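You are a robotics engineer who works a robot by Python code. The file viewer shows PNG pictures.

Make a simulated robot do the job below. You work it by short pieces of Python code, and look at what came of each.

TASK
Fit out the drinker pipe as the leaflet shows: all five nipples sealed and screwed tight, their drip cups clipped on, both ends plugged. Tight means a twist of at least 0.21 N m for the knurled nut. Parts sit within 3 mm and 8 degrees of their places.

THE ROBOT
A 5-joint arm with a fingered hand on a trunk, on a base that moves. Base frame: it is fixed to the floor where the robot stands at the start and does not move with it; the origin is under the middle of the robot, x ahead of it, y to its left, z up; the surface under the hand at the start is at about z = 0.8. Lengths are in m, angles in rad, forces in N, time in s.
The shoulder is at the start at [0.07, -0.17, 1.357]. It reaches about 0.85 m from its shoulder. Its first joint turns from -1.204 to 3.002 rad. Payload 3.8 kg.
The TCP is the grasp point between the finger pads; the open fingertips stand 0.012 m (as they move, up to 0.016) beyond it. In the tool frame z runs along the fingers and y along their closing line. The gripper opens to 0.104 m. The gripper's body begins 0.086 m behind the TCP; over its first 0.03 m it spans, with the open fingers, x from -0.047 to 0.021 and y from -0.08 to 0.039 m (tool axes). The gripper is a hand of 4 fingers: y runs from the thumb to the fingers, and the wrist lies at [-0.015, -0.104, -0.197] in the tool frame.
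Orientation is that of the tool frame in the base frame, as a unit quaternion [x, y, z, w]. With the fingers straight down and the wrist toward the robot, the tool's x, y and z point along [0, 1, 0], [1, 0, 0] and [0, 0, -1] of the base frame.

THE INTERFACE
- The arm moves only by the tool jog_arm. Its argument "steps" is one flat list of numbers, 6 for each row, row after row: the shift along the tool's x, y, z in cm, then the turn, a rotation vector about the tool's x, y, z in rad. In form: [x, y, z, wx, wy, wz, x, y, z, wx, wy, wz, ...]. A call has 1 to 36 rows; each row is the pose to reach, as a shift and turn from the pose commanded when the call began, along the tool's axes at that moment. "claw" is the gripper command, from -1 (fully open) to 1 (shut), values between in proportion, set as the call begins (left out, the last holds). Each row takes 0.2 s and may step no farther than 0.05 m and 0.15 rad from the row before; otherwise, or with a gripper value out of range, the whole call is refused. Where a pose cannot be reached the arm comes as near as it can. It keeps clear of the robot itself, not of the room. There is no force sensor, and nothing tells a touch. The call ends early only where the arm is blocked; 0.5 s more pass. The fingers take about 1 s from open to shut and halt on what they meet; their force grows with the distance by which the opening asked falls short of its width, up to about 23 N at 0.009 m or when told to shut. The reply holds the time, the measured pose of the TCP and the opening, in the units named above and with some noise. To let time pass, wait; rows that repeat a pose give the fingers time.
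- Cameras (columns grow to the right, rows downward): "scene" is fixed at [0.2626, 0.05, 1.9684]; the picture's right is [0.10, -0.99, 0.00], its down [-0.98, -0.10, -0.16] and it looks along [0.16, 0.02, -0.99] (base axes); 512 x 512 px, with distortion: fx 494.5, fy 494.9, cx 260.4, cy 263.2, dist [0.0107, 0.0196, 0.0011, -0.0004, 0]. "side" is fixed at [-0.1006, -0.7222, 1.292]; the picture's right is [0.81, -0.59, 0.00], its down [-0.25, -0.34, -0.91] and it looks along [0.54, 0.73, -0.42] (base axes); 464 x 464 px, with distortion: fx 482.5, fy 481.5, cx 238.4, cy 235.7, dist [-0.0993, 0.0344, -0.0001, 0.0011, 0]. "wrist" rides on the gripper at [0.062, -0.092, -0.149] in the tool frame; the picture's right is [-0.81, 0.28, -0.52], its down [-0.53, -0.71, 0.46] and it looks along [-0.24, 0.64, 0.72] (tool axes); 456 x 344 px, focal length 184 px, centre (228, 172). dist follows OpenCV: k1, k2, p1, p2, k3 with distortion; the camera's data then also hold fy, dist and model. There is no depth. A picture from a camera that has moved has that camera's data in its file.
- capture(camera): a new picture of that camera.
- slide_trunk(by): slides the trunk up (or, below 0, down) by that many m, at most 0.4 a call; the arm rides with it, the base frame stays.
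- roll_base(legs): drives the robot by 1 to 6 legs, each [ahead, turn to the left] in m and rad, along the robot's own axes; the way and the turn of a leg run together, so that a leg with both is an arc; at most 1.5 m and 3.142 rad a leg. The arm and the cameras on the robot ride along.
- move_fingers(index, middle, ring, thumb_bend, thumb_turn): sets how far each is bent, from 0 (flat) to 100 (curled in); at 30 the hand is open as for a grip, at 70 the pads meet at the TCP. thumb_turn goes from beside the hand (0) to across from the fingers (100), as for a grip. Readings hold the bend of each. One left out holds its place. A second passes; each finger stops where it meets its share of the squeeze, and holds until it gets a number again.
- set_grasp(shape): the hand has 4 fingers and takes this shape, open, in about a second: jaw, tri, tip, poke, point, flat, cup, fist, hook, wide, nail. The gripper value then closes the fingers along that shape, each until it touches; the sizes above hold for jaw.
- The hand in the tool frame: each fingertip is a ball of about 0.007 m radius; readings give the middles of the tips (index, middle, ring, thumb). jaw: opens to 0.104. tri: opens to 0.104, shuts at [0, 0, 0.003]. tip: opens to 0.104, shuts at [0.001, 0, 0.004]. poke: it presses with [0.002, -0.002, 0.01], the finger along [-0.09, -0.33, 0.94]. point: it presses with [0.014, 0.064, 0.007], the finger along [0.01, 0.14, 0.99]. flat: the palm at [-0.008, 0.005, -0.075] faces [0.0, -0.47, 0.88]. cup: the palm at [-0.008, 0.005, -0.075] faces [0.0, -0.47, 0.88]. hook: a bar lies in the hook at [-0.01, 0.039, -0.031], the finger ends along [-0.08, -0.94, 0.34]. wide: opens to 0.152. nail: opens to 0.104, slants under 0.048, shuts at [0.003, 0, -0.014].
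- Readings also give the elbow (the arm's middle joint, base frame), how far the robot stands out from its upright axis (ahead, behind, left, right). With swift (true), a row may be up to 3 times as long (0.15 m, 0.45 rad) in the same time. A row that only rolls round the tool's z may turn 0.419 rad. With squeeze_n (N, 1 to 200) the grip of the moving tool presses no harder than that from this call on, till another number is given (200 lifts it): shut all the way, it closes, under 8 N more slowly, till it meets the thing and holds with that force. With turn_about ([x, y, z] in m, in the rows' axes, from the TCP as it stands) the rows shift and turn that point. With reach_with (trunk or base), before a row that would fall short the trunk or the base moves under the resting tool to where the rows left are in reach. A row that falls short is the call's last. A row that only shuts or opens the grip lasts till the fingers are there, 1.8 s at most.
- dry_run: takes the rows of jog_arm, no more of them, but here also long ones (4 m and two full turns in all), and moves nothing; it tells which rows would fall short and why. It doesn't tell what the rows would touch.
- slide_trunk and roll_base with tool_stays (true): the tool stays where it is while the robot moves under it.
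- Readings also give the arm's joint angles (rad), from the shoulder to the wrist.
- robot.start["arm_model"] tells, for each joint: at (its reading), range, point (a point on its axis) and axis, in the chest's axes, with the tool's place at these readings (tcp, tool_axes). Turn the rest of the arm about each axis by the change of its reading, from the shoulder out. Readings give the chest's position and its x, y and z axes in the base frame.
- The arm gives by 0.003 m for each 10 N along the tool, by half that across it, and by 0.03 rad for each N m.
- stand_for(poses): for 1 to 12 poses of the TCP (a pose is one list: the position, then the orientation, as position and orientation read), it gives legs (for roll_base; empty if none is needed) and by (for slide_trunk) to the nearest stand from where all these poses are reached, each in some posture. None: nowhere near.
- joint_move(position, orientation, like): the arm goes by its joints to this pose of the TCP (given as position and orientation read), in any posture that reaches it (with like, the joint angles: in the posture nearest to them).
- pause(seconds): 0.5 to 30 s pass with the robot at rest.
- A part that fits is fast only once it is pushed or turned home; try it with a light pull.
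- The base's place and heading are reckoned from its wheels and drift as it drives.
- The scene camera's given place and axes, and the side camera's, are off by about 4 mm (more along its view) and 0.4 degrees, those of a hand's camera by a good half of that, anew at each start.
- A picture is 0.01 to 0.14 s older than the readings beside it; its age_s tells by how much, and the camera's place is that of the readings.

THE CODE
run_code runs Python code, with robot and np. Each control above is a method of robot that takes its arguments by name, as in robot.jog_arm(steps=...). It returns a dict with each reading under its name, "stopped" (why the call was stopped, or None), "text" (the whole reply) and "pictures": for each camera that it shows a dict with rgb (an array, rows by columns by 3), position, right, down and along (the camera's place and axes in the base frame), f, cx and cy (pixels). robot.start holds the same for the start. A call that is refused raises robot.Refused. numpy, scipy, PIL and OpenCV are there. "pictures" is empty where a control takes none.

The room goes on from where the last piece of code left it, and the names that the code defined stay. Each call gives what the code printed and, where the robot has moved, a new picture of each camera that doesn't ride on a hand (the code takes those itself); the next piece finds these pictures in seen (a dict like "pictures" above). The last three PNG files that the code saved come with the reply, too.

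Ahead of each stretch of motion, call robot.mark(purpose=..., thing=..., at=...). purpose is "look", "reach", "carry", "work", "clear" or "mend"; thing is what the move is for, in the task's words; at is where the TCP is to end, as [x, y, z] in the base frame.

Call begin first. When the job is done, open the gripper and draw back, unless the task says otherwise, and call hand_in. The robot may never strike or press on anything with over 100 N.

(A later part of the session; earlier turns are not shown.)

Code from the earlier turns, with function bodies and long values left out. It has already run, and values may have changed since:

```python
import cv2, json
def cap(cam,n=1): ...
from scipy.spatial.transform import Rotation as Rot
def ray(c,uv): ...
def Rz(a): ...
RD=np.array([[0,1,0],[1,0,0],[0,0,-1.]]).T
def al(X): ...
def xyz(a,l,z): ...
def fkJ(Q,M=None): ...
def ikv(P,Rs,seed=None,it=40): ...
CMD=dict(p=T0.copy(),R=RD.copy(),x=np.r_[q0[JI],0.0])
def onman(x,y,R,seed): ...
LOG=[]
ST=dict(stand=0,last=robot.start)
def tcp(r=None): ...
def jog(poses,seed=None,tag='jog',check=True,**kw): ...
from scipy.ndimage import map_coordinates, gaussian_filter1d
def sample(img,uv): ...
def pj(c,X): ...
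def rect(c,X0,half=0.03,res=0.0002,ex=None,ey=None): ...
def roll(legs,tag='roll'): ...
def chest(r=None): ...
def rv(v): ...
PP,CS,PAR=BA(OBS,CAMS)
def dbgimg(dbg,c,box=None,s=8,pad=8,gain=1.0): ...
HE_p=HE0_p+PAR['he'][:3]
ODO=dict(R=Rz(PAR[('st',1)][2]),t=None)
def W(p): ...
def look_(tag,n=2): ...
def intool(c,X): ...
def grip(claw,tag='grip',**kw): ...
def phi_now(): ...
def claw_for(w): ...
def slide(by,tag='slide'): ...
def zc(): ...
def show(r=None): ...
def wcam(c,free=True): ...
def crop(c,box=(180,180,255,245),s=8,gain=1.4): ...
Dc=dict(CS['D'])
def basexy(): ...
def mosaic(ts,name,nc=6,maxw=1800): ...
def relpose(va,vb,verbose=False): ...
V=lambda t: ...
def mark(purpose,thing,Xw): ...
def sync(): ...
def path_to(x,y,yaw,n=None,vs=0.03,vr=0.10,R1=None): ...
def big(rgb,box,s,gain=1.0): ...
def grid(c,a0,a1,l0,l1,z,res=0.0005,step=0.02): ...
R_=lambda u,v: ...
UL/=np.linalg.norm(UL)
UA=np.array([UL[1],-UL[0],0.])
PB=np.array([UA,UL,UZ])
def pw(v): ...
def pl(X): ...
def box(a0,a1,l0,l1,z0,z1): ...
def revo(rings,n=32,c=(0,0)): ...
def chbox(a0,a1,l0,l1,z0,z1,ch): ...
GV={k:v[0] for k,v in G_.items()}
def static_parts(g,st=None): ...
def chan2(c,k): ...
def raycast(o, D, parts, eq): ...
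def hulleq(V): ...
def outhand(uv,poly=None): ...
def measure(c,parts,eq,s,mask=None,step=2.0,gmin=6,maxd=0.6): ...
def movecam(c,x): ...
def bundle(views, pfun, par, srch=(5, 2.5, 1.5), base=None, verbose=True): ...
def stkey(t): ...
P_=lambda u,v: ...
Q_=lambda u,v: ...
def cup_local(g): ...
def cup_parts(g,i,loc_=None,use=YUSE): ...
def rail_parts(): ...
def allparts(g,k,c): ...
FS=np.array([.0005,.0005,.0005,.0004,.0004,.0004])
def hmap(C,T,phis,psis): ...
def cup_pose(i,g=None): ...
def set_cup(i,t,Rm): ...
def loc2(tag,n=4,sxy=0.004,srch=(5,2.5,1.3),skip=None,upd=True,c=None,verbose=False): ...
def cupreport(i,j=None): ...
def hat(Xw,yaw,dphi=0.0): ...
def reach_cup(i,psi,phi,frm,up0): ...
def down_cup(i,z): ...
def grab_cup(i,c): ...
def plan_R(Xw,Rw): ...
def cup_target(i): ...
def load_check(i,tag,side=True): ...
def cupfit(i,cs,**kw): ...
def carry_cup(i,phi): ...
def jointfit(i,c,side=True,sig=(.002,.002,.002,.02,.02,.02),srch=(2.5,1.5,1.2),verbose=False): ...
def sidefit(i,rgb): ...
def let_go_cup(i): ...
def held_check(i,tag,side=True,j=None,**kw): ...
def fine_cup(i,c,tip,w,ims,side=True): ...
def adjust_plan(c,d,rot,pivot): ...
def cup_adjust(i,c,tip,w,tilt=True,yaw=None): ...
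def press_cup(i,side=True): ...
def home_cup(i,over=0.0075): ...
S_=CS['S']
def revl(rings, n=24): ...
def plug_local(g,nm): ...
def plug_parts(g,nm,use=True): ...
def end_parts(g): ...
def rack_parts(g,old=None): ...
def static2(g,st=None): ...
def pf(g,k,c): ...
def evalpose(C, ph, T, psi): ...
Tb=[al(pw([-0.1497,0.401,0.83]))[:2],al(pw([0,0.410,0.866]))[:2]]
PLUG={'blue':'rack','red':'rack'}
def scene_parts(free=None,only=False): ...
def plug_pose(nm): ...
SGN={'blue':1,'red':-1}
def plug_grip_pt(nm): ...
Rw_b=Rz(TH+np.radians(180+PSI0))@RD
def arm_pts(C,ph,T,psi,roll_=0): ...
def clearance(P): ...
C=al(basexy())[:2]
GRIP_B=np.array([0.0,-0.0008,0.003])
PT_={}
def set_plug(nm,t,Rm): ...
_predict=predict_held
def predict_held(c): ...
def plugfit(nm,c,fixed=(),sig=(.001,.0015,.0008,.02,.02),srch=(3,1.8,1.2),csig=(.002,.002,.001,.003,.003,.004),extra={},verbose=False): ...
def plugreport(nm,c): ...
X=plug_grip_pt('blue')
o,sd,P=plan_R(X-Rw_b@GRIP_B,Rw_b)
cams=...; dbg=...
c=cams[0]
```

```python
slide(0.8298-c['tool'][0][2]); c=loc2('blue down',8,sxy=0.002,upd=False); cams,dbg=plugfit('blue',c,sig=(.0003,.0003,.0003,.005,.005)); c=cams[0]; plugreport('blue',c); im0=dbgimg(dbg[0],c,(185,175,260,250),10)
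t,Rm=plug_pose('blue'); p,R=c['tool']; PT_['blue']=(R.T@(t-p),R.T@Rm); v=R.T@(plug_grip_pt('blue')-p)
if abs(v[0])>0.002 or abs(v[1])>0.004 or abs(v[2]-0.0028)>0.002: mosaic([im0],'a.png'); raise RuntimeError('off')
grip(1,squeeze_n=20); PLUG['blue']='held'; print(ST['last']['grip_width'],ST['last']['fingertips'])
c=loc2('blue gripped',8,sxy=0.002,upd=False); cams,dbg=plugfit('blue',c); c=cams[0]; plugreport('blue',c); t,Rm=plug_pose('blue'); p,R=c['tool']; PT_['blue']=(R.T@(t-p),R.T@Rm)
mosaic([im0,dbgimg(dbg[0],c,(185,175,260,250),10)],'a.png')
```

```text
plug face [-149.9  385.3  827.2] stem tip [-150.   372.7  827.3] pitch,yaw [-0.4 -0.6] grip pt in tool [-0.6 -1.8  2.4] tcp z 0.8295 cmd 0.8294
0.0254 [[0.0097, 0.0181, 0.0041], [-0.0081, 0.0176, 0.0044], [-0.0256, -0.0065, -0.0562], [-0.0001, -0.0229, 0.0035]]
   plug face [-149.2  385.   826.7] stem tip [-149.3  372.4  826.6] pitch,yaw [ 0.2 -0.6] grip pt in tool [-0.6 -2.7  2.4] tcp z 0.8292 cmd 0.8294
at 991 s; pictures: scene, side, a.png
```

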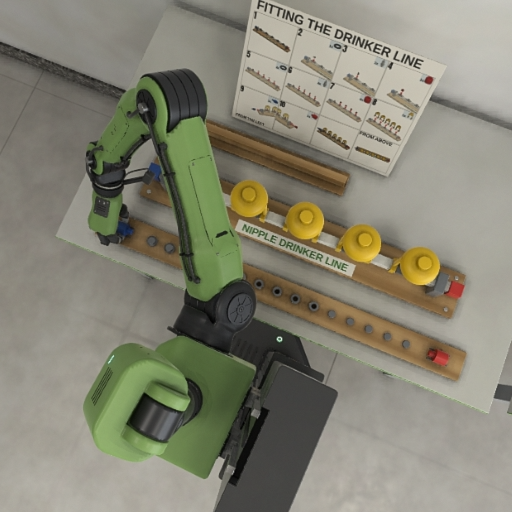

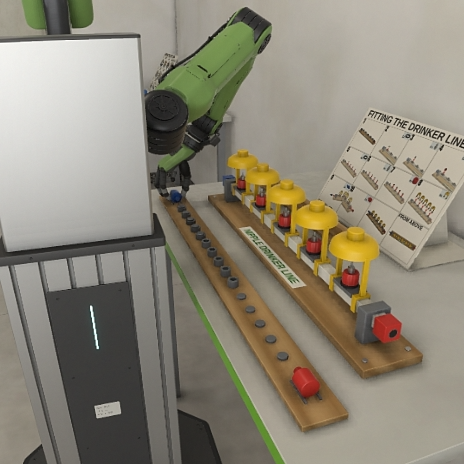

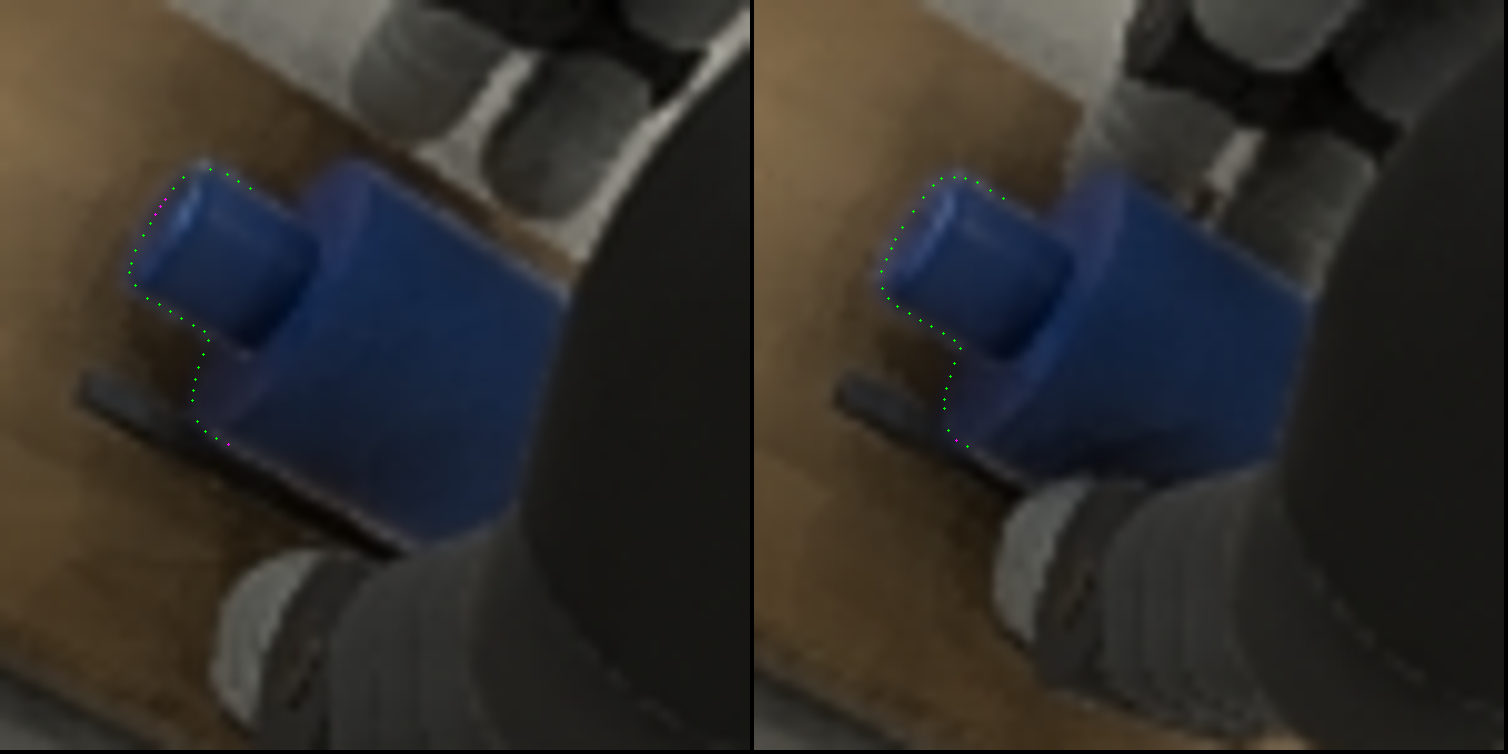

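```python
_outhand=outhand
def plugmask(uv): return _outhand(uv)|((uv[:,0]>205)&(uv[:,0]<240.5)&(uv[:,1]>183)&(uv[:,1]<208))
def plugfit(nm,c,fixed=(),sig=(.001,.0015,.0008,.02,.02),srch=(3,1.8,1.2),csig=(.002,.002,.001,.003,.003,.004),extra={},verbose=False):
    P=scene_parts(nm); par={f'{nm}_{k}':(GV[f'{nm}_{k}'],s) for k,s in zip(('a','l','z','rx','rz'),sig)}; par.update(extra)
    vs=[dict(cam=c,mask=plugmask,step=1.3,sig=np.array(csig))]+[dict(cam=d,step=1.0,sig=FS,ss=0.7) for d in fixed]
    g,cams,dbg=bundle(vs,lambda g,k,cc:P+plug_parts(g,nm),par,srch=srch,verbose=verbose); GV.update(g); return cams,dbg
c=wcam(V('blue gripped')); c=loc2('x',c=c,sxy=0.002,upd=False); cams,dbg=plugfit('blue',c,sig=(.001,.001,.0003,.01,.02)); c=cams[0]; plugreport('blue',c); t,Rm=plug_pose('blue'); p,R=c['tool']; PT_['blue']=(R.T@(t-p),R.T@Rm)
mosaic([dbgimg(dbg[0],c,(185,175,260,250),10)],'a.png')
def plug_cmd(nm,c,tt,rho,frac=1.0,dphi=0.0):
    # command pose that puts the plug's face at world point tt, axis along the pipe, rolled by rho; returns the height mismatch too
    p,R=c['tool']; t,Rm=plug_pose(nm); w=np.cross(Rm[:,1],UL)*frac; dR=rv(UL*rho)@rv(w); cc,B=chest(); M=B.T@ODO['R'].T
    d=M@(tt+dR@(p-t)-p); Rn=M@dR@M.T@CMD['R']; p0=CMD['p']; seed=CMD['x'].copy(); seed[5]=-p0[2]; pa,seed,m=onman(p0[0],p0[1],CMD['R'],seed)
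    q=Rz(-dphi)@(p0+d); Rn=Rz(-dphi)@Rn
    for s in np.linspace(0,1,2+int(np.linalg.norm(q-p0)/0.03))[1:]:
        pb,seed,m=onman(*(p0+(q-p0)*s)[:2],rv(Rot.from_matrix(Rn@CMD['R'].T).as_rotvec()*s)@CMD['R'],seed)
    return p0+pb-pa,Rn,seed,m,(pb-pa)[2]-d[2]
def plug_level(nm,c,tt,rho=0.0,frac=1.0):
    for it in range(6):
        pn,Rn,sd,m,e=plug_cmd(nm,c,tt,rho,frac)
        if abs(e)<2e-5: break
        rho-=e/((plug_cmd(nm,c,tt,rho+0.002,frac)[4]-e)/0.002)
    return pn,Rn,sd,m,rho
sync(); FACE=0.3836; ZAX=0.8626
for l in (FACE+0.0186,FACE+0.009,FACE-0.003):
    print('l %.4f'%l,[ (r_,round(plug_cmd('blue',c,pw([0,l,ZAX]),np.radians(r_))[4],3),round(plug_cmd('blue',c,pw([0,l,ZAX]),np.radians(r_))[3],2)) for r_ in(-5,-2.5,0,2.5,5)])
```

```text
plug face [-149.1  385.   826.8] stem tip [-149.3  372.4  826.7] pitch,yaw [ 0.5 -1.2] grip pt in tool [-0.6 -3.   2.1] tcp z 0.8290 cmd 0.8294
l 0.4022 [(-5, np.float64(-0.126), np.float64(0.07)), (-2.5, np.float64(-0.112), np.float64(0.1)), (0, np.float64(-0.098), np.float64(0.13)), (2.5, np.float64(-0.083), np.float64(0.16)), (5, np.float64(-0.067), np.float64(0.19))]
l 0.3926 [(-5, np.float64(-0.137), np.float64(0.05)), (-2.5, np.float64(-0.125), np.float64(0.08)), (0, np.float64(-0.112), np.float64(0.1)), (2.5, np.float64(-0.098), np.float64(0.13)), (5, np.float64(-0.083), np.float64(0.16))]
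l 0.3806 [(-5, np.float64(-0.15), np.float64(0.03)), (-2.5, np.float64(-0.139), np.float64(0.05)), (0, np.float64(-0.127), np.float64(0.08)), (2.5, np.float64(-0.114), np.float64(0.1)), (5, np.float64(-0.1), np.float64(0.13))]
at 991 s; pictures: scene, side, a.png
```

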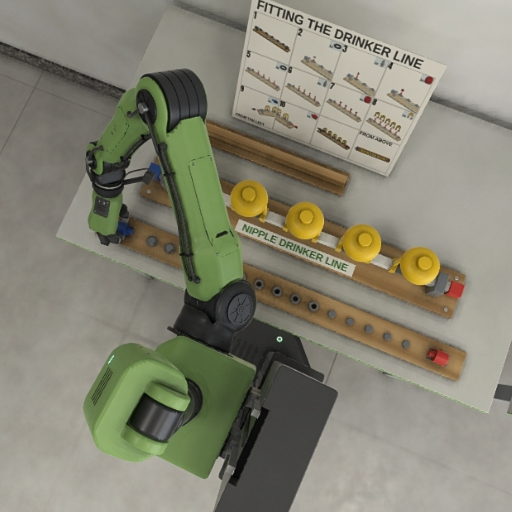

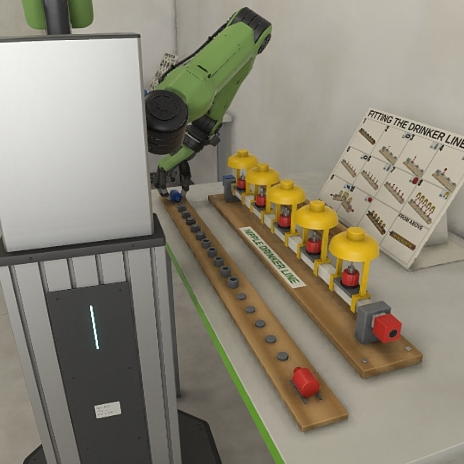

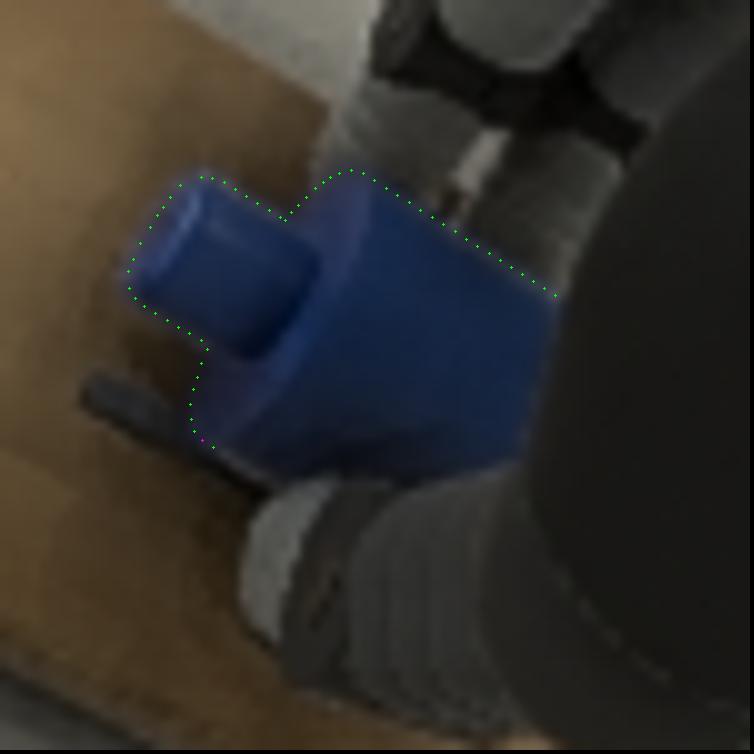

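```python
def carry_plug(nm,c,up,gap=0.006):
    sg=SGN[nm]; tt=pw([0,sg*(FACE+GV['st_len']+gap),ZAX]); mark('carry',nm+' plug',pw([0,sg*(FACE+0.0152),ZAX+0.0025]))
    pn,Rn,sd,m,rho=plug_level(nm,c,tt-[0,0,up],0.0,0.6); o,ms,sd2=path_to(pn[0],pn[1],0,vs=0.025,vr=0.1,R1=Rn); off=pn[2]-o[-1][0][2]
    print('   roll %.1f margin %.2f'%(np.degrees(rho),min(ms)),'z',np.round([zc()+up+p[2]-CMD['p'][2] for p,R in o],3),'off %.4f'%off)
    if min(ms)<0.04 or abs(rho)>0.08: raise RuntimeError('plan')
    slide(up); jog(o,sd2,'goto')
def plug_check(nm,tag,fixed=(),upd=True,sig=(.001,.001,.0004,.01,.015)):
    c=look_(tag,10); c=loc2(tag,c=c,sxy=0.003,upd=upd); cams,dbg=plugfit(nm,c,fixed,sig=sig); c=cams[0]; tip=plugreport(nm,c); t,Rm=plug_pose(nm); p,R=c['tool']
    if PLUG[nm]=='held': PT_[nm]=(R.T@(t-p),R.T@Rm)
    print('   fit',[(int(((d[0][3]>0.5)&(np.linalg.norm(d[0][1]-d[0][2],axis=1)<0.5)).sum()),len(d[0][3])) for d in dbg]); return c,tip,cams,dbg
carry_plug('blue',c,0.106); c,tip,cams,dbg=plug_check('blue','blue front'); show()
Dc['rgb']=cap('side',16)['rgb']; S_['rgb']=cap('scene',16)['rgb']
mosaic([dbgimg(dbg[0],c,(0,60,270,344),3),dbgimg(dbg[0],c,(160,160,260,250),9),big(Dc['rgb'],(195,150,255,210),12),big(S_['rgb'],(115,140,185,200),12)],'a.png',nc=2)
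```

```text
roll -1.3 margin 0.11 z [0.918 0.898 0.882 0.871 0.865 0.864 0.865] off -0.0000
   WEAK LOC 209 361
   plug face [ -1.1 401.8 862.7] stem tip [ -1.2 389.2 862.7] pitch,yaw [ 0.4 -0.6] grip pt in tool [-0.8 -2.3  2.3] tcp z 0.8651 cmd 0.8649
   fit [(387, 623)]
t 994.7 table [0.5209 0.546  0.8631] zc 0.8649 dz -1.8 yaw_t 180.5 rad [ 0.003  0.003 -0.   ] w 0.0216 bend [62.0, 62.0, 100.0, 59.0, 100.0]
at 995 s; pictures: scene, side, a.png
```

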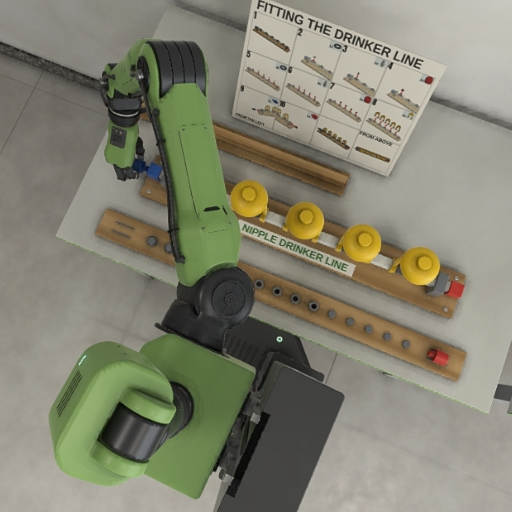

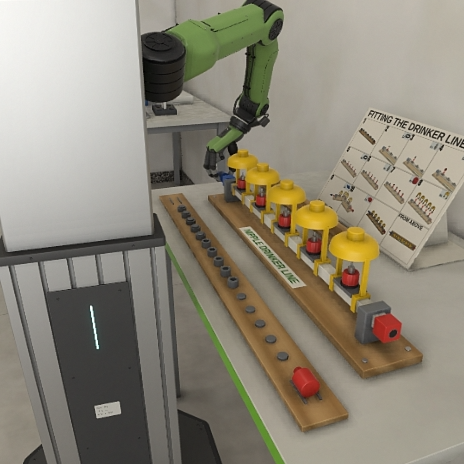

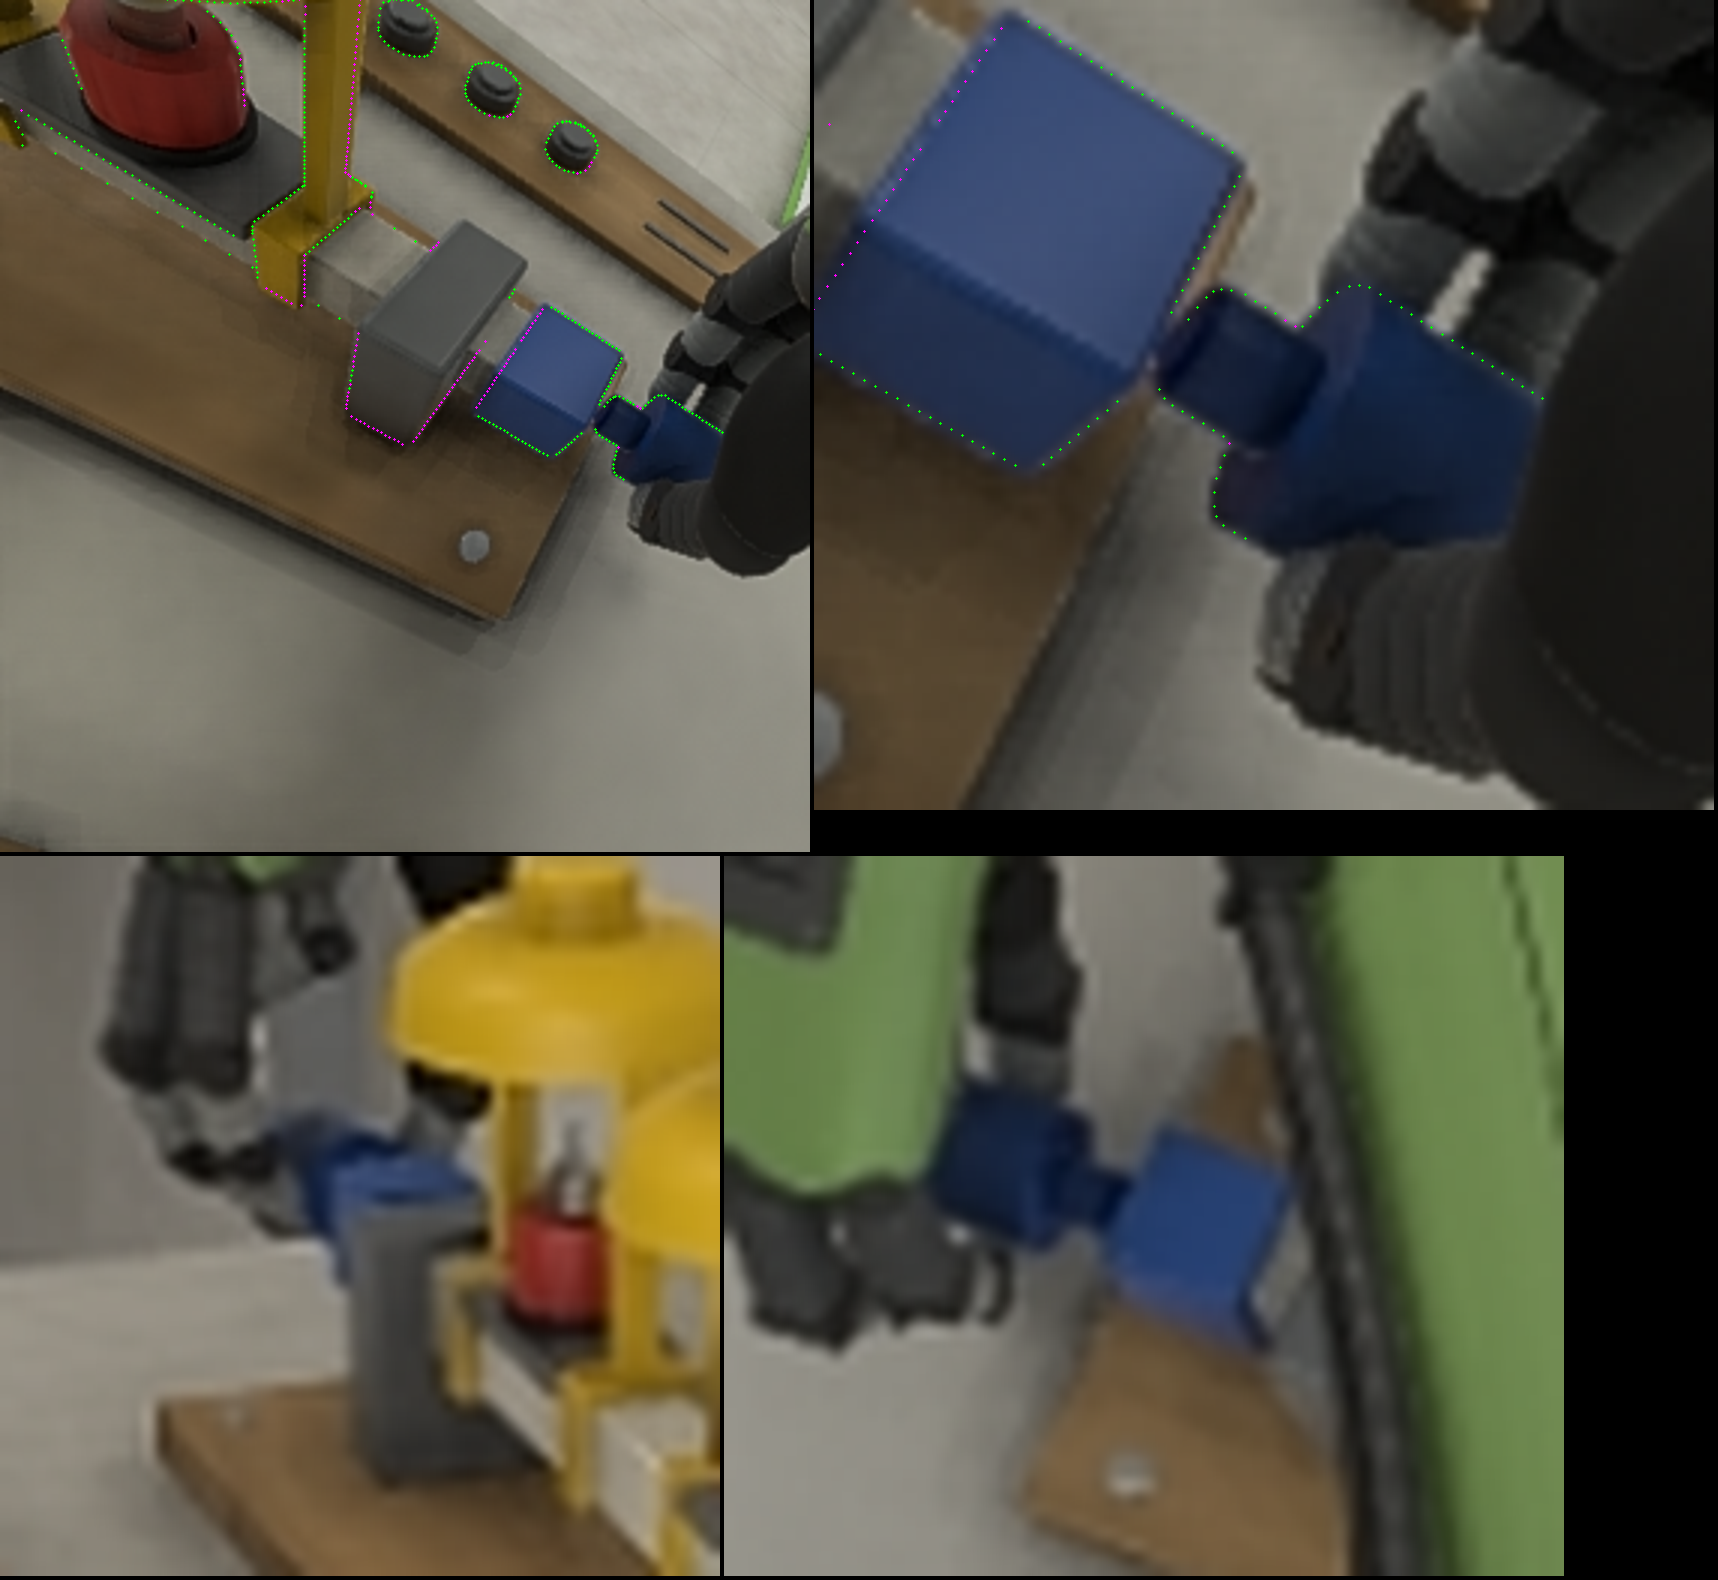

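```python
def inpoly(poly): 
    P_=np.array(poly,np.float32); return lambda uv:np.array([cv2.pointPolygonTest(P_,(float(a),float(b)),False)>=0 for a,b in uv])
def relfit(nm,c,fixed,free={},verbose=True,sig=(.001,.001,.0005,.01,.015)):
    others=[(n,V_,cl,None) for n,V_,cl,u in scene_parts(nm) if not n.startswith(('cube','block'))]
    keepu=lambda n:n.startswith(('peg','npeg','plate','nut','pipe'))
    others=[(n,V_,cl,u if keepu(n) else None) for n,V_,cl,u in scene_parts(nm) if not n.startswith(('cube','block'))]
    par={f'{nm}_{k}':(GV[f'{nm}_{k}'],s) for k,s in zip(('a','l','z','rx','rz'),sig)}; par.update({k:(GV[k],s) for k,s in free.items()})
    vs=[dict(cam=c,mask=plugmask,step=1.5,sig=np.array([.002,.002,.0007,.003,.003,.004]))]+[dict(cam=d,step=0.8,sig=np.array([.001,.001,.0005,.0003,.0003,.0003]),ss=0.6,mask=m) for d,m in fixed]
    return bundle(vs,lambda g,k,cc:others+[(n,V_,cl,u if n.startswith('cube') else None) for n,V_,cl,u in end_parts(g)]+plug_parts(g,nm),par,srch=(2.5,1.6,1.2),verbose=verbose)
ms_=inpoly([(134,160),(146,158),(160,161),(161,170),(158,182),(146,178),(135,172)]); Sv=dict(S_)
keep=dict(GV)
for fx in ([],[(Sv,ms_)]):
    GV.update(keep); g,cams,dbg=relfit('blue',c,fx,dict(cub_l0=.002,cu_h=.0002,cu_z=.0003)); GV.update(g); plugreport('blue',cams[0])
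mosaic([dbgimg(dbg[0],cams[0],(150,155,260,250),9),dbgimg(dbg[1],cams[1],(125,150,170,190),20)],'a.png')
```

```text
blue front [ 0.5 -0.3  0.8  0.9 -2.8 -2.1] n 314 / 317 med 0.17
blue_a -1.2±0.3  blue_l 401.9±0.2  blue_z 862.7±0.4  blue_rx 6.7±9.1  blue_rz -11.8±8.3  cub_l0 354.3±0.1  cu_h 14.6±0.1  cu_z 862.2±0.2
   plug face [ -1.2 401.9 862.7] stem tip [ -1.3 389.3 862.6] pitch,yaw [ 0.4 -0.7] grip pt in tool [-1.1 -1.7  3.2] tcp z 0.8660 cmd 0.8649
  blue front [ 0.5 -0.3  0.9  0.8 -2.9 -2.1] n 296 / 298 med 0.13
  fixed [ 0.5  0.6  0.1  0.1 -0.1  0. ] n 51 / 59 med 0.05
blue_a -1.1±0.2  blue_l 401.9±0.2  blue_z 862.7±0.3  blue_rx 6.3±9.0  blue_rz -10.6±7.9  cub_l0 354.3±0.1  cu_h 14.6±0.0  cu_z 862.2±0.2
   plug face [ -1.1 401.9 862.7] stem tip [ -1.3 389.3 862.6] pitch,yaw [ 0.4 -0.6] grip pt in tool [-1.1 -1.7  3.2] tcp z 0.8660 cmd 0.8649
at 995 s; pictures: a.png
```

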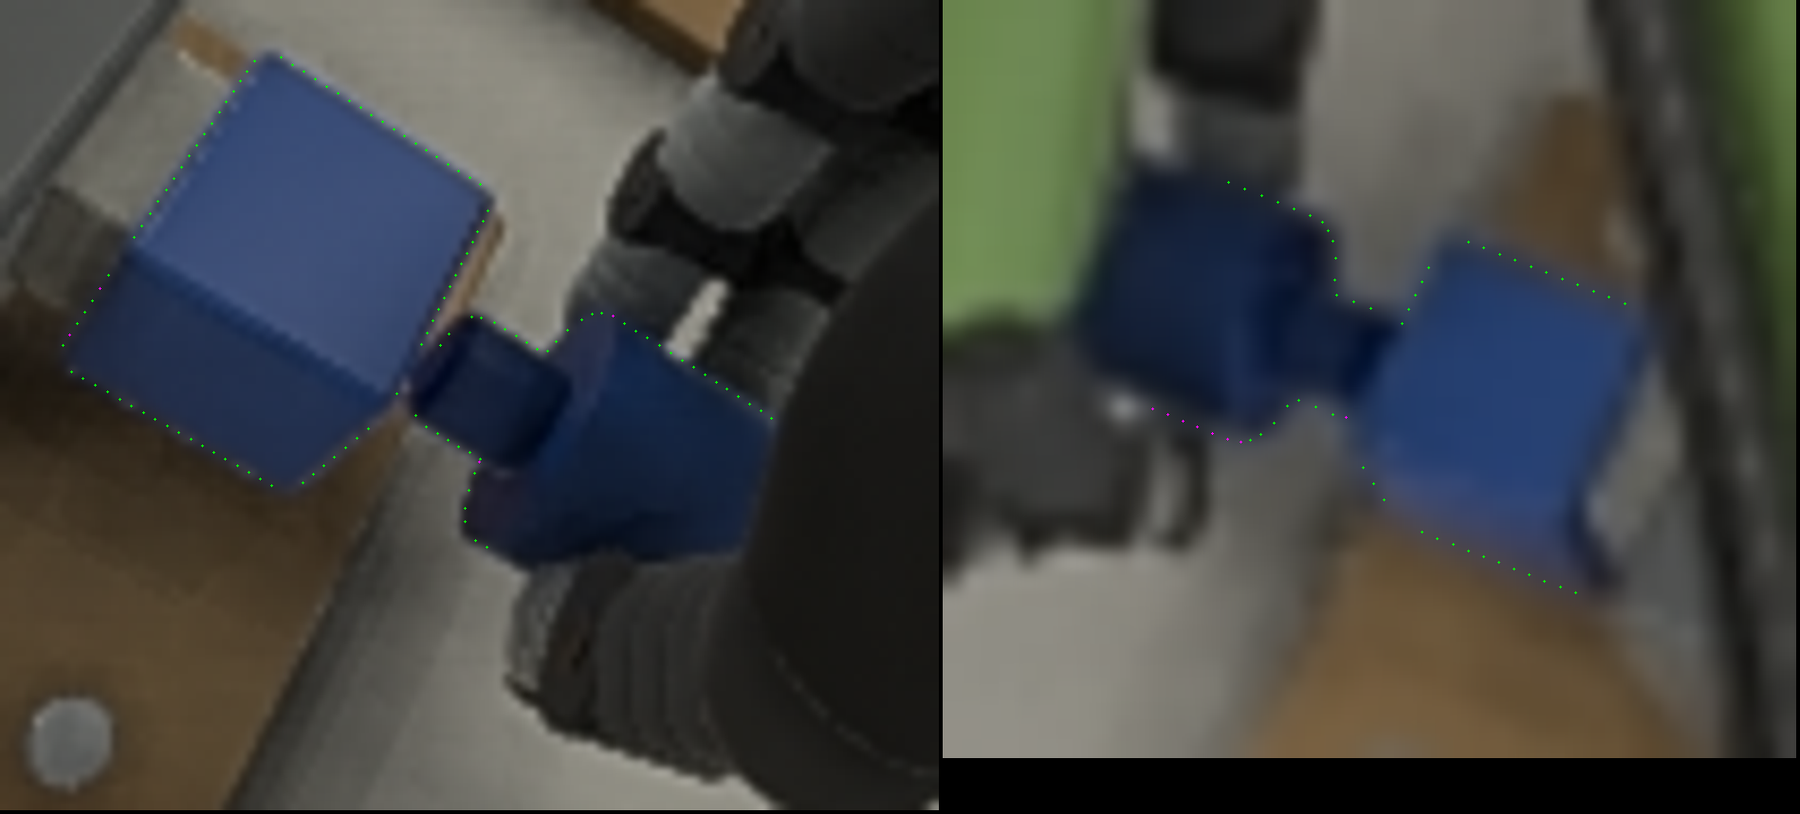

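```python
def plug_move(nm,c,pts,tag,frac=0.7,**kw):
    o=[]; rho=0.0
    for q in pts:
        pn,Rn,sd,m,rho=plug_level(nm,c,pw(q),rho,frac); o.append((pn,Rn))
        if m<0.03 or abs(rho)>0.13: raise RuntimeError('margin %.2f rho %.2f'%(m,rho))
    print('   roll %.1f margin %.2f'%(np.degrees(rho),m)); return jog(o,sd,tag,check=False,**kw)
def plug_check2(nm,tag,fixed_fn,sig=(.001,.001,.0005,.01,.015)):
    c=look_(tag,10); predict_held(c); c=loc2(tag,c=c,sxy=0.002,upd=False); g,cams,dbg=relfit(nm,c,fixed_fn(),verbose=False,sig=sig); GV.update(g); c=cams[0]; tip=plugreport(nm,c); t,Rm=plug_pose(nm); p,R=c['tool']
    if PLUG[nm]=='held': PT_[nm]=(R.T@(t-p),R.T@Rm)
    print('   fit',[(int(((d[0][3]>0.5)&(np.linalg.norm(d[0][1]-d[0][2],axis=1)<0.5)).sum()),len(d[0][3])) for d in dbg]); return c,tip,cams,dbg
def fx_blue(): d=dict(S_); d['rgb']=cap('scene',16)['rgb']; return [(d,ms_)]
ZAX=GV['cu_z']; GV['cur_l0']=GV['cub_l0']; c=cams[0]; t,Rm=plug_pose('blue'); p,R=c['tool']; PT_['blue']=(R.T@(t-p),R.T@Rm); sync()
plug_move('blue',c,[(0,FACE+0.0126+0.002,ZAX)],'approach'); c,tip,cams,dbg=plug_check2('blue','blue near',fx_blue)
mosaic([dbgimg(dbg[0],cams[0],(150,155,260,250),9),dbgimg(dbg[1],cams[1],(125,150,170,190),20)],'a.png')
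```

```text
roll 0.7 margin 0.11
   WEAK LOC 232 362
   plug face [  0.  399.7 861.6] stem tip [  0.2 387.2 861.6] pitch,yaw [0.3 0.6] grip pt in tool [-1.6 -1.2  3.8] tcp z 0.8655 cmd 0.8644
   fit [(268, 294), (43, 58)]
at 995 s; pictures: scene, side, a.png
```

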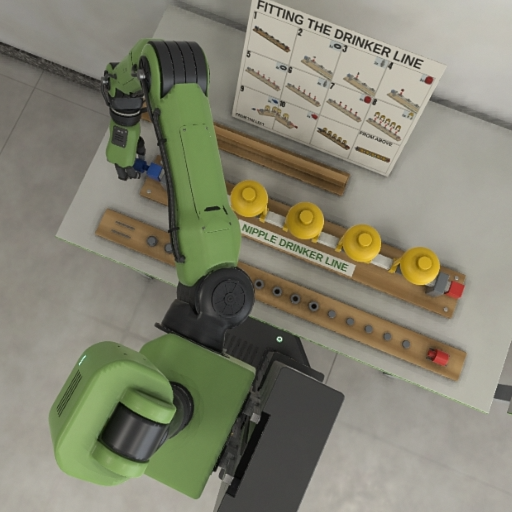

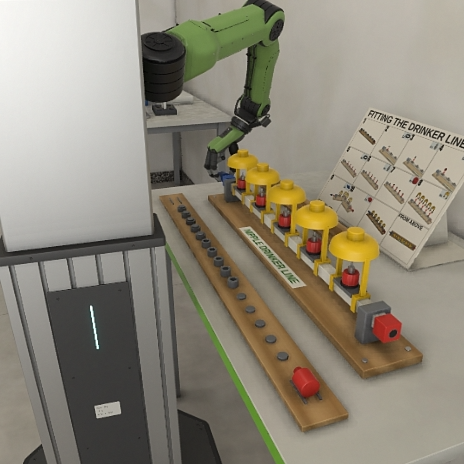

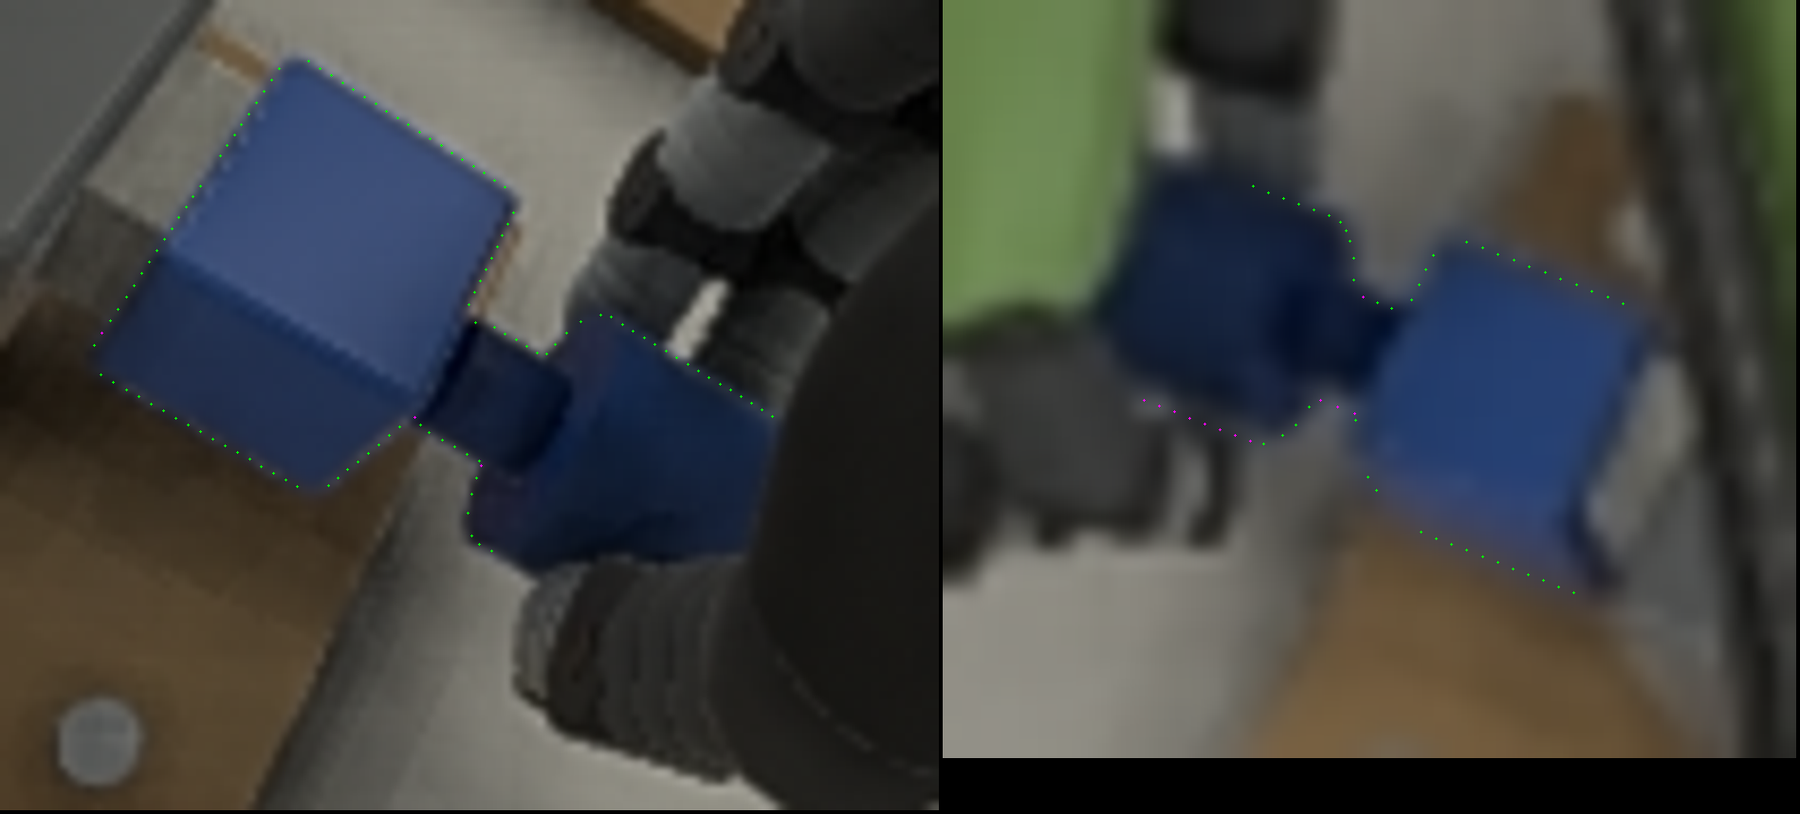

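```python
Sd=dict(S_); Sd['rgb']=cap('scene',48)['rgb']
def aprof(cam,l0,l1,kind,z=0.8622):
    A_=np.arange(-0.03,0.03,0.0002); Ls=np.linspace(l0,l1,8); P=pw(np.stack([A_[:,None]+0*Ls,0*A_[:,None]+Ls,0*A_[:,None]+0*Ls+z],-1)); return A_,sample(chan2(cam,kind),pj(cam,P)).mean(1)
def edges(A_,v,pol,half):
    G=gaussian_filter1d(v,4,order=1); m1=np.abs(A_+half)<0.0035; m2=np.abs(A_-half)<0.0035
    cen=lambda m,s:(lambda w:(A_[m]*w).sum()/w.sum())(np.clip(s*G[m]-0.5*(s*G[m]).max(),0,None))
    a,b=cen(m1,pol),cen(m2,-pol); return 'centre %.2f half %.2f'%((a+b)*500,(b-a)*500)
for kind,pol in(('blue',1),('R',-1),('gray',-1)):
    print(kind,'cube',edges(*aprof(Sd,0.366,0.380,kind),pol,0.0178),'| stem',edges(*aprof(Sd,0.392,0.397,kind),pol,0.007),'| barrel',edges(*aprof(Sd,0.404,0.409,kind),pol,0.015))
im=rect(Sd,pw([0,0.39,0.8622]),0.04,0.0001,-UL,-UA); cv2.line(im,(0,400),(800,400),(0,255,0),1)
ims=[im]
for t_ in('blue gripped','blue front','blue near'): ims.append(crop(V(t_),(190,185,245,235),8,1.6))
mosaic(ims,'a.png')
```

```text
blue cube centre 0.19 half 17.84 | stem centre 0.14 half 8.18 | barrel centre 0.51 half 14.14
R cube centre -0.11 half 17.89 | stem centre 1.34 half 6.67 | barrel centre 0.23 half 14.80
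gray cube centre -1.73 half 19.41 | stem centre 1.30 half 6.67 | barrel centre -0.07 half 15.11
at 995 s; pictures: a.png
```

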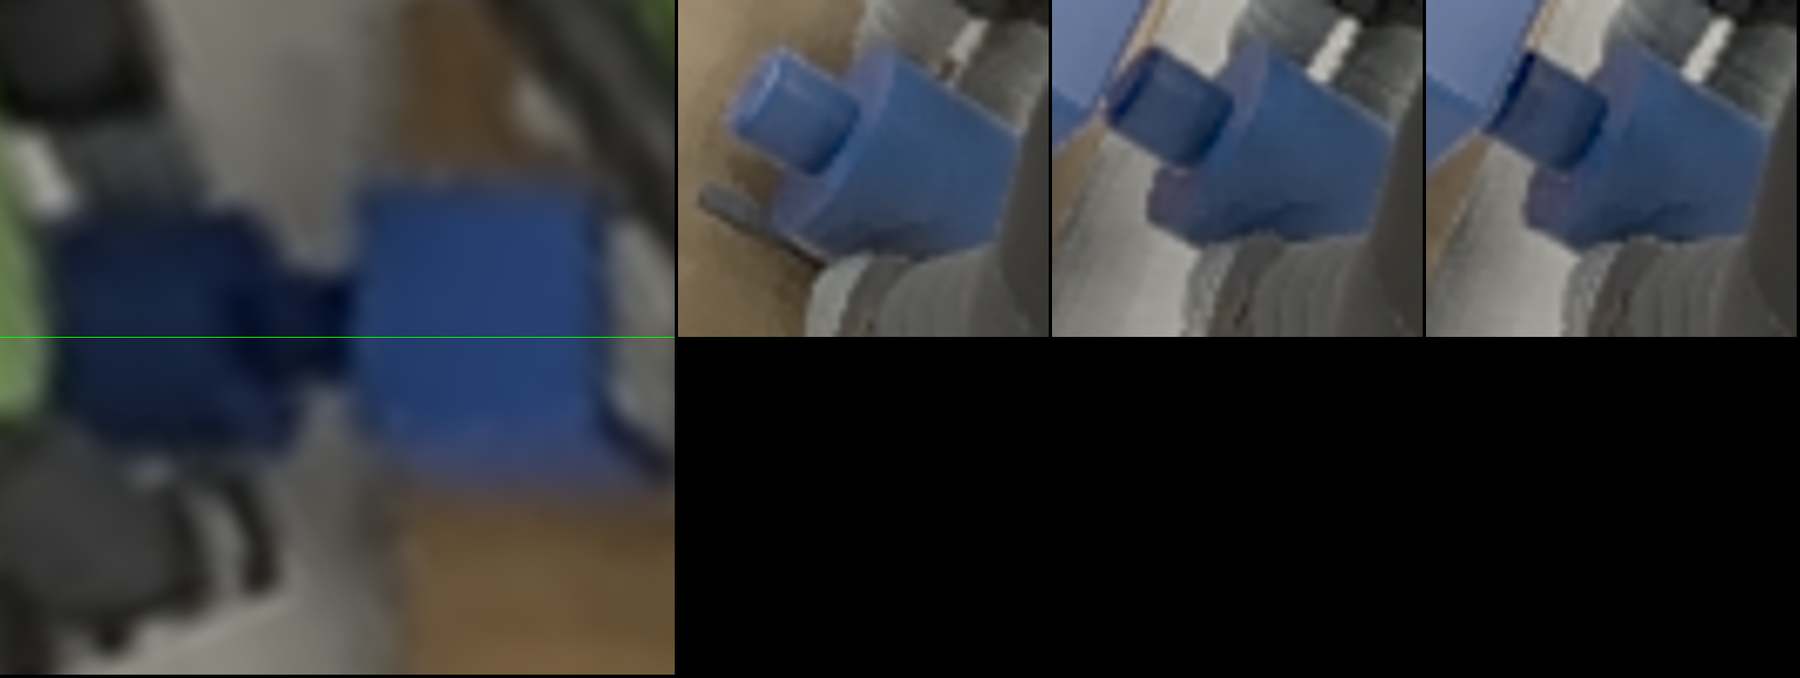

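```python
GV['blue_a']=0.0006; GV['blue_z']=ZAX+0.0002; GV['blue_l']=0.3994; GV['blue_rz']=0.003; GV['blue_rx']=0.003
t,Rm=plug_pose('blue'); p,R=c['tool']; PT_['blue']=(R.T@(t-p),R.T@Rm); PT0=PT_['blue']
plug_move('blue',c,[(0,0.3985,ZAX),(0,0.3965,ZAX),(0,0.3945,ZAX),(0,0.3922,ZAX)],'enter'); 
def plug_check2(nm,tag,fixed_fn,sig=(.001,.0015,.0003,.01,.015)):
    c=look_(tag,10); keep=dict(GV)
    g,cams,dbg=bundle([dict(cam=c,mask=plugmask,step=1.5,sig=np.array([.003,.003,.001,.003,.003,.005]))],lambda g,k,cc:P_rel,{},srch=(4,2,1.2),verbose=False) if not globals().update(P_rel=[(n,V_,cl,u if n.startswith(('peg','npeg','plate','nut','pipe','cube')) else None) for n,V_,cl,u in (predict_held(c) or scene_parts())]) else None
    c=cams[0]; predict_held(c); g,cams,dbg=relfit(nm,c,fixed_fn(),verbose=False,sig=sig); GV.update(g); c=cams[0]; tip=plugreport(nm,c)
    print('   fit',[(int(((d[0][3]>0.5)&(np.linalg.norm(d[0][1]-d[0][2],axis=1)<0.5)).sum()),len(d[0][3])) for d in dbg],ST['last']['fingertips']); return c,tip,cams,dbg
c,tip,cams,dbg=plug_check2('blue','blue entering',fx_blue)
mosaic([dbgimg(dbg[0],cams[0],(150,155,260,250),9),dbgimg(dbg[1],cams[1],(125,150,170,190),20)],'a.png')
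```

```text
roll 1.7 margin 0.12
   plug face [ -1.  394.5 861.7] stem tip [ -0.8 381.9 861.7] pitch,yaw [0.3 0.9] grip pt in tool [-2.  -1.2  3.4] tcp z 0.8653 cmd 0.8643
   fit [(231, 276), (38, 53)] [[0.0095, 0.0169, 0.0039], [-0.0081, 0.0181, 0.0039], [-0.0247, -0.0039, -0.0646], [0.0006, -0.0216, 0.0031]]
at 997 s; pictures: scene, side, a.png
```

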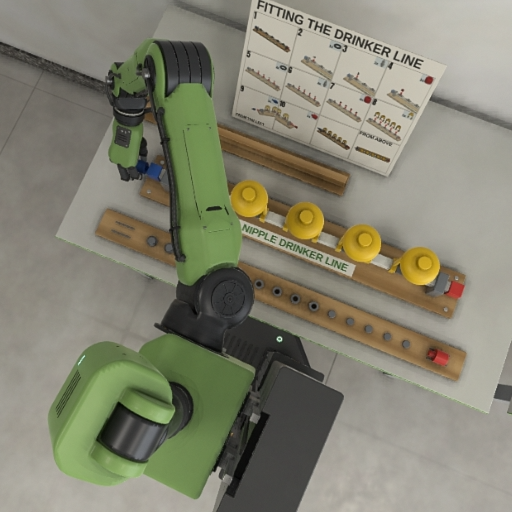

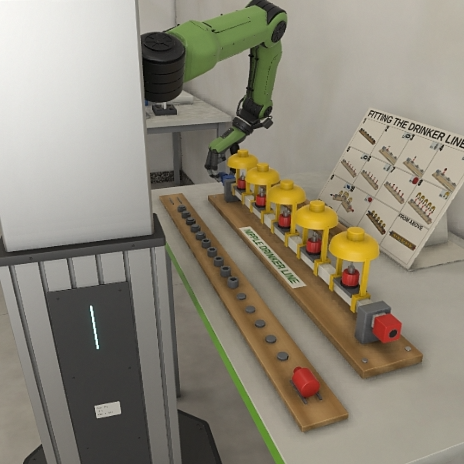

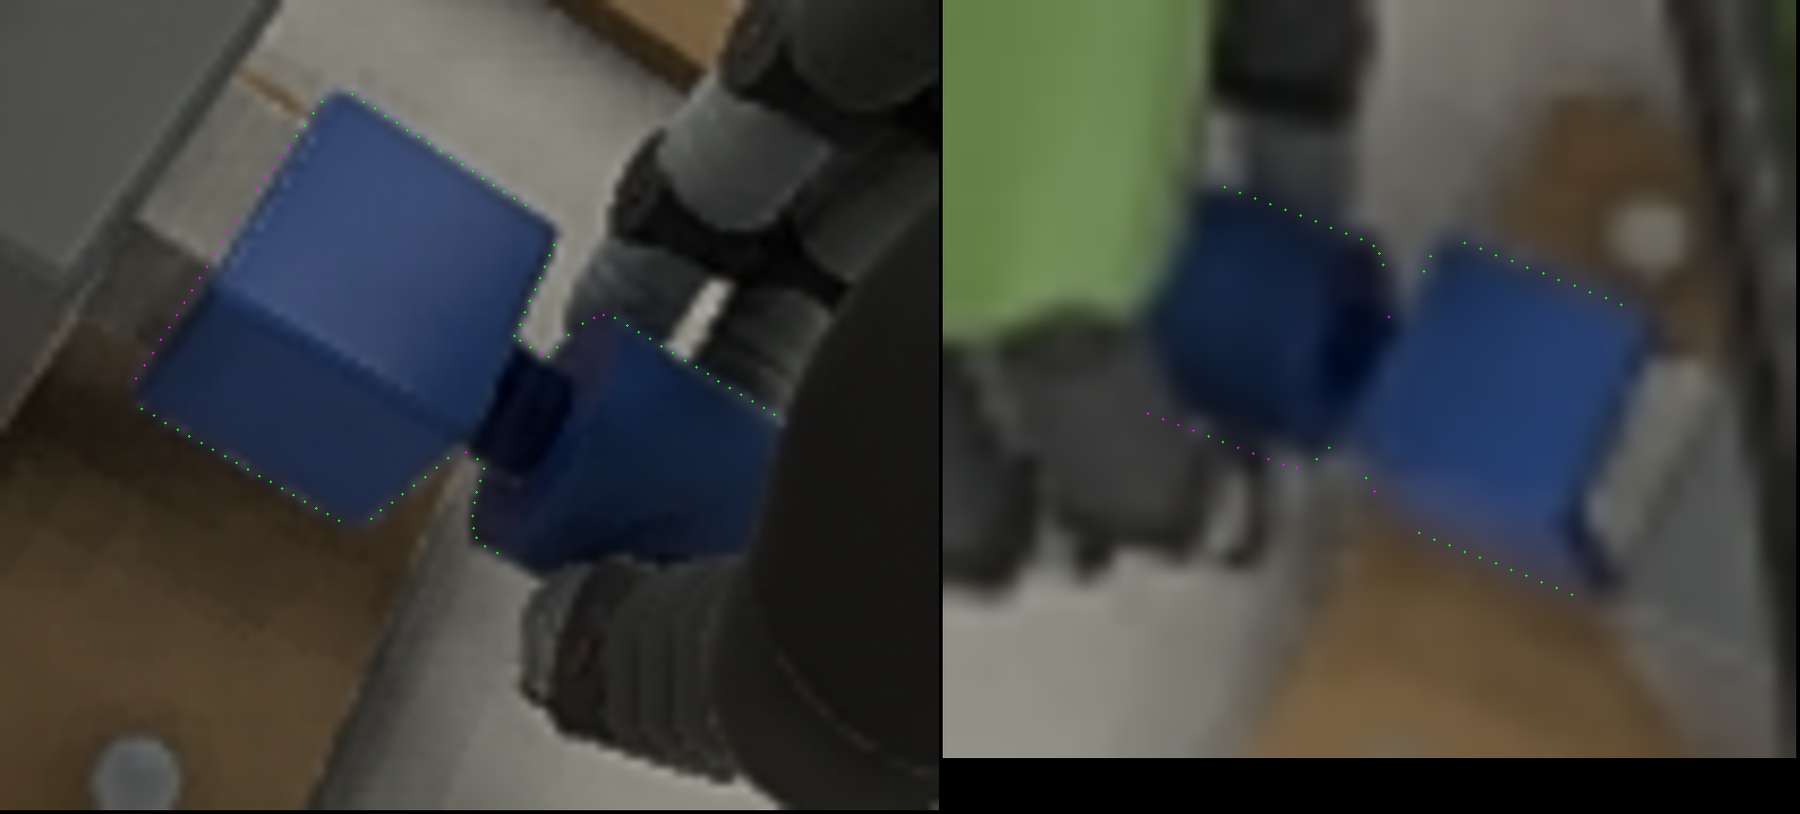

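```python
for l in LOG[-4:]:
    p,R=tcp(l); cc,B=chest(l); pc=B.T@(p-cc); dp=pc-l['cmd'][0]; M=PB@ODO['R']@B
    print(l['tag'],'meas-cmd (a,l,z)',np.round(M@dp*1e3,1),'rot',np.round(M@Rot.from_matrix(B.T@R@l['cmd'][1].T).as_rotvec()*1e3,1),np.round(l['joint angles'],3),l['text'][-200:] if 'short' in l['text'] else '')
print(np.round(CMD['x'],3))
for a,b in(('blue front','blue near'),('blue near','blue entering')):
    r=relpose(V(a),V(b))[0]; R=wcam(V(a))['tool'][1]; print(a,b,'moved (a,l,z)',np.round(PB@R@r[:3],1),'rot',np.round(PB@R@r[3:],1))
print('commanded',[np.round(M@(b['cmd'][0]-a['cmd'][0])*1e3,1) for a,b in zip(LOG[-3:],LOG[-2:])],[np.round(M@Rot.from_matrix(b['cmd'][1]@a['cmd'][1].T).as_rotvec()*1e3,1) for a,b in zip(LOG[-3:],LOG[-2:])])
mosaic([crop(V(t_),(190,185,245,235),10,1.8) for t_ in('blue front','blue near','blue entering')],'a.png')
```

```text
slide meas-cmd (a,l,z) [-0.9  0.4  1.3] rot [-1.8 -1.2 -4. ] [-0.738  2.365  0.     2.007  0.     0.592  1.04 ] 
goto meas-cmd (a,l,z) [-1.7  1.5  0.7] rot [-2.9  3.2 -0.5] [-1.035  2.229  0.     1.463  0.     0.941  0.771] 
approach meas-cmd (a,l,z) [ 0.4  0.5 -0.8] rot [-1.8  0.1 -5.6] [-1.037  2.22   0.     1.456  0.     0.955  0.768] 
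enter meas-cmd (a,l,z) [-0.  -0.9  0.2] rot [ 2.8 -3.2 -2.4] [-1.033  2.196  0.     1.457  0.     0.974  0.752] 
[-1.035  2.197  1.451  0.982  0.75   0.339]
blue front blue near moved (a,l,z) [ 1.5 -2.5 -0. ] rot [-4.3  8.9 -0. ]
blue near blue entering moved (a,l,z) [-0.8 -5.9 -0.4] rot [ 1.1 27.4  0.8]
commanded [array([ 0.3, -2.3,  1.3]), array([-0.5, -7.2, -0.1])] [array([-4. , 12.7,  7.8]), array([-2.1, 29.5, -2.1])]
at 997 s; pictures: a.png
```

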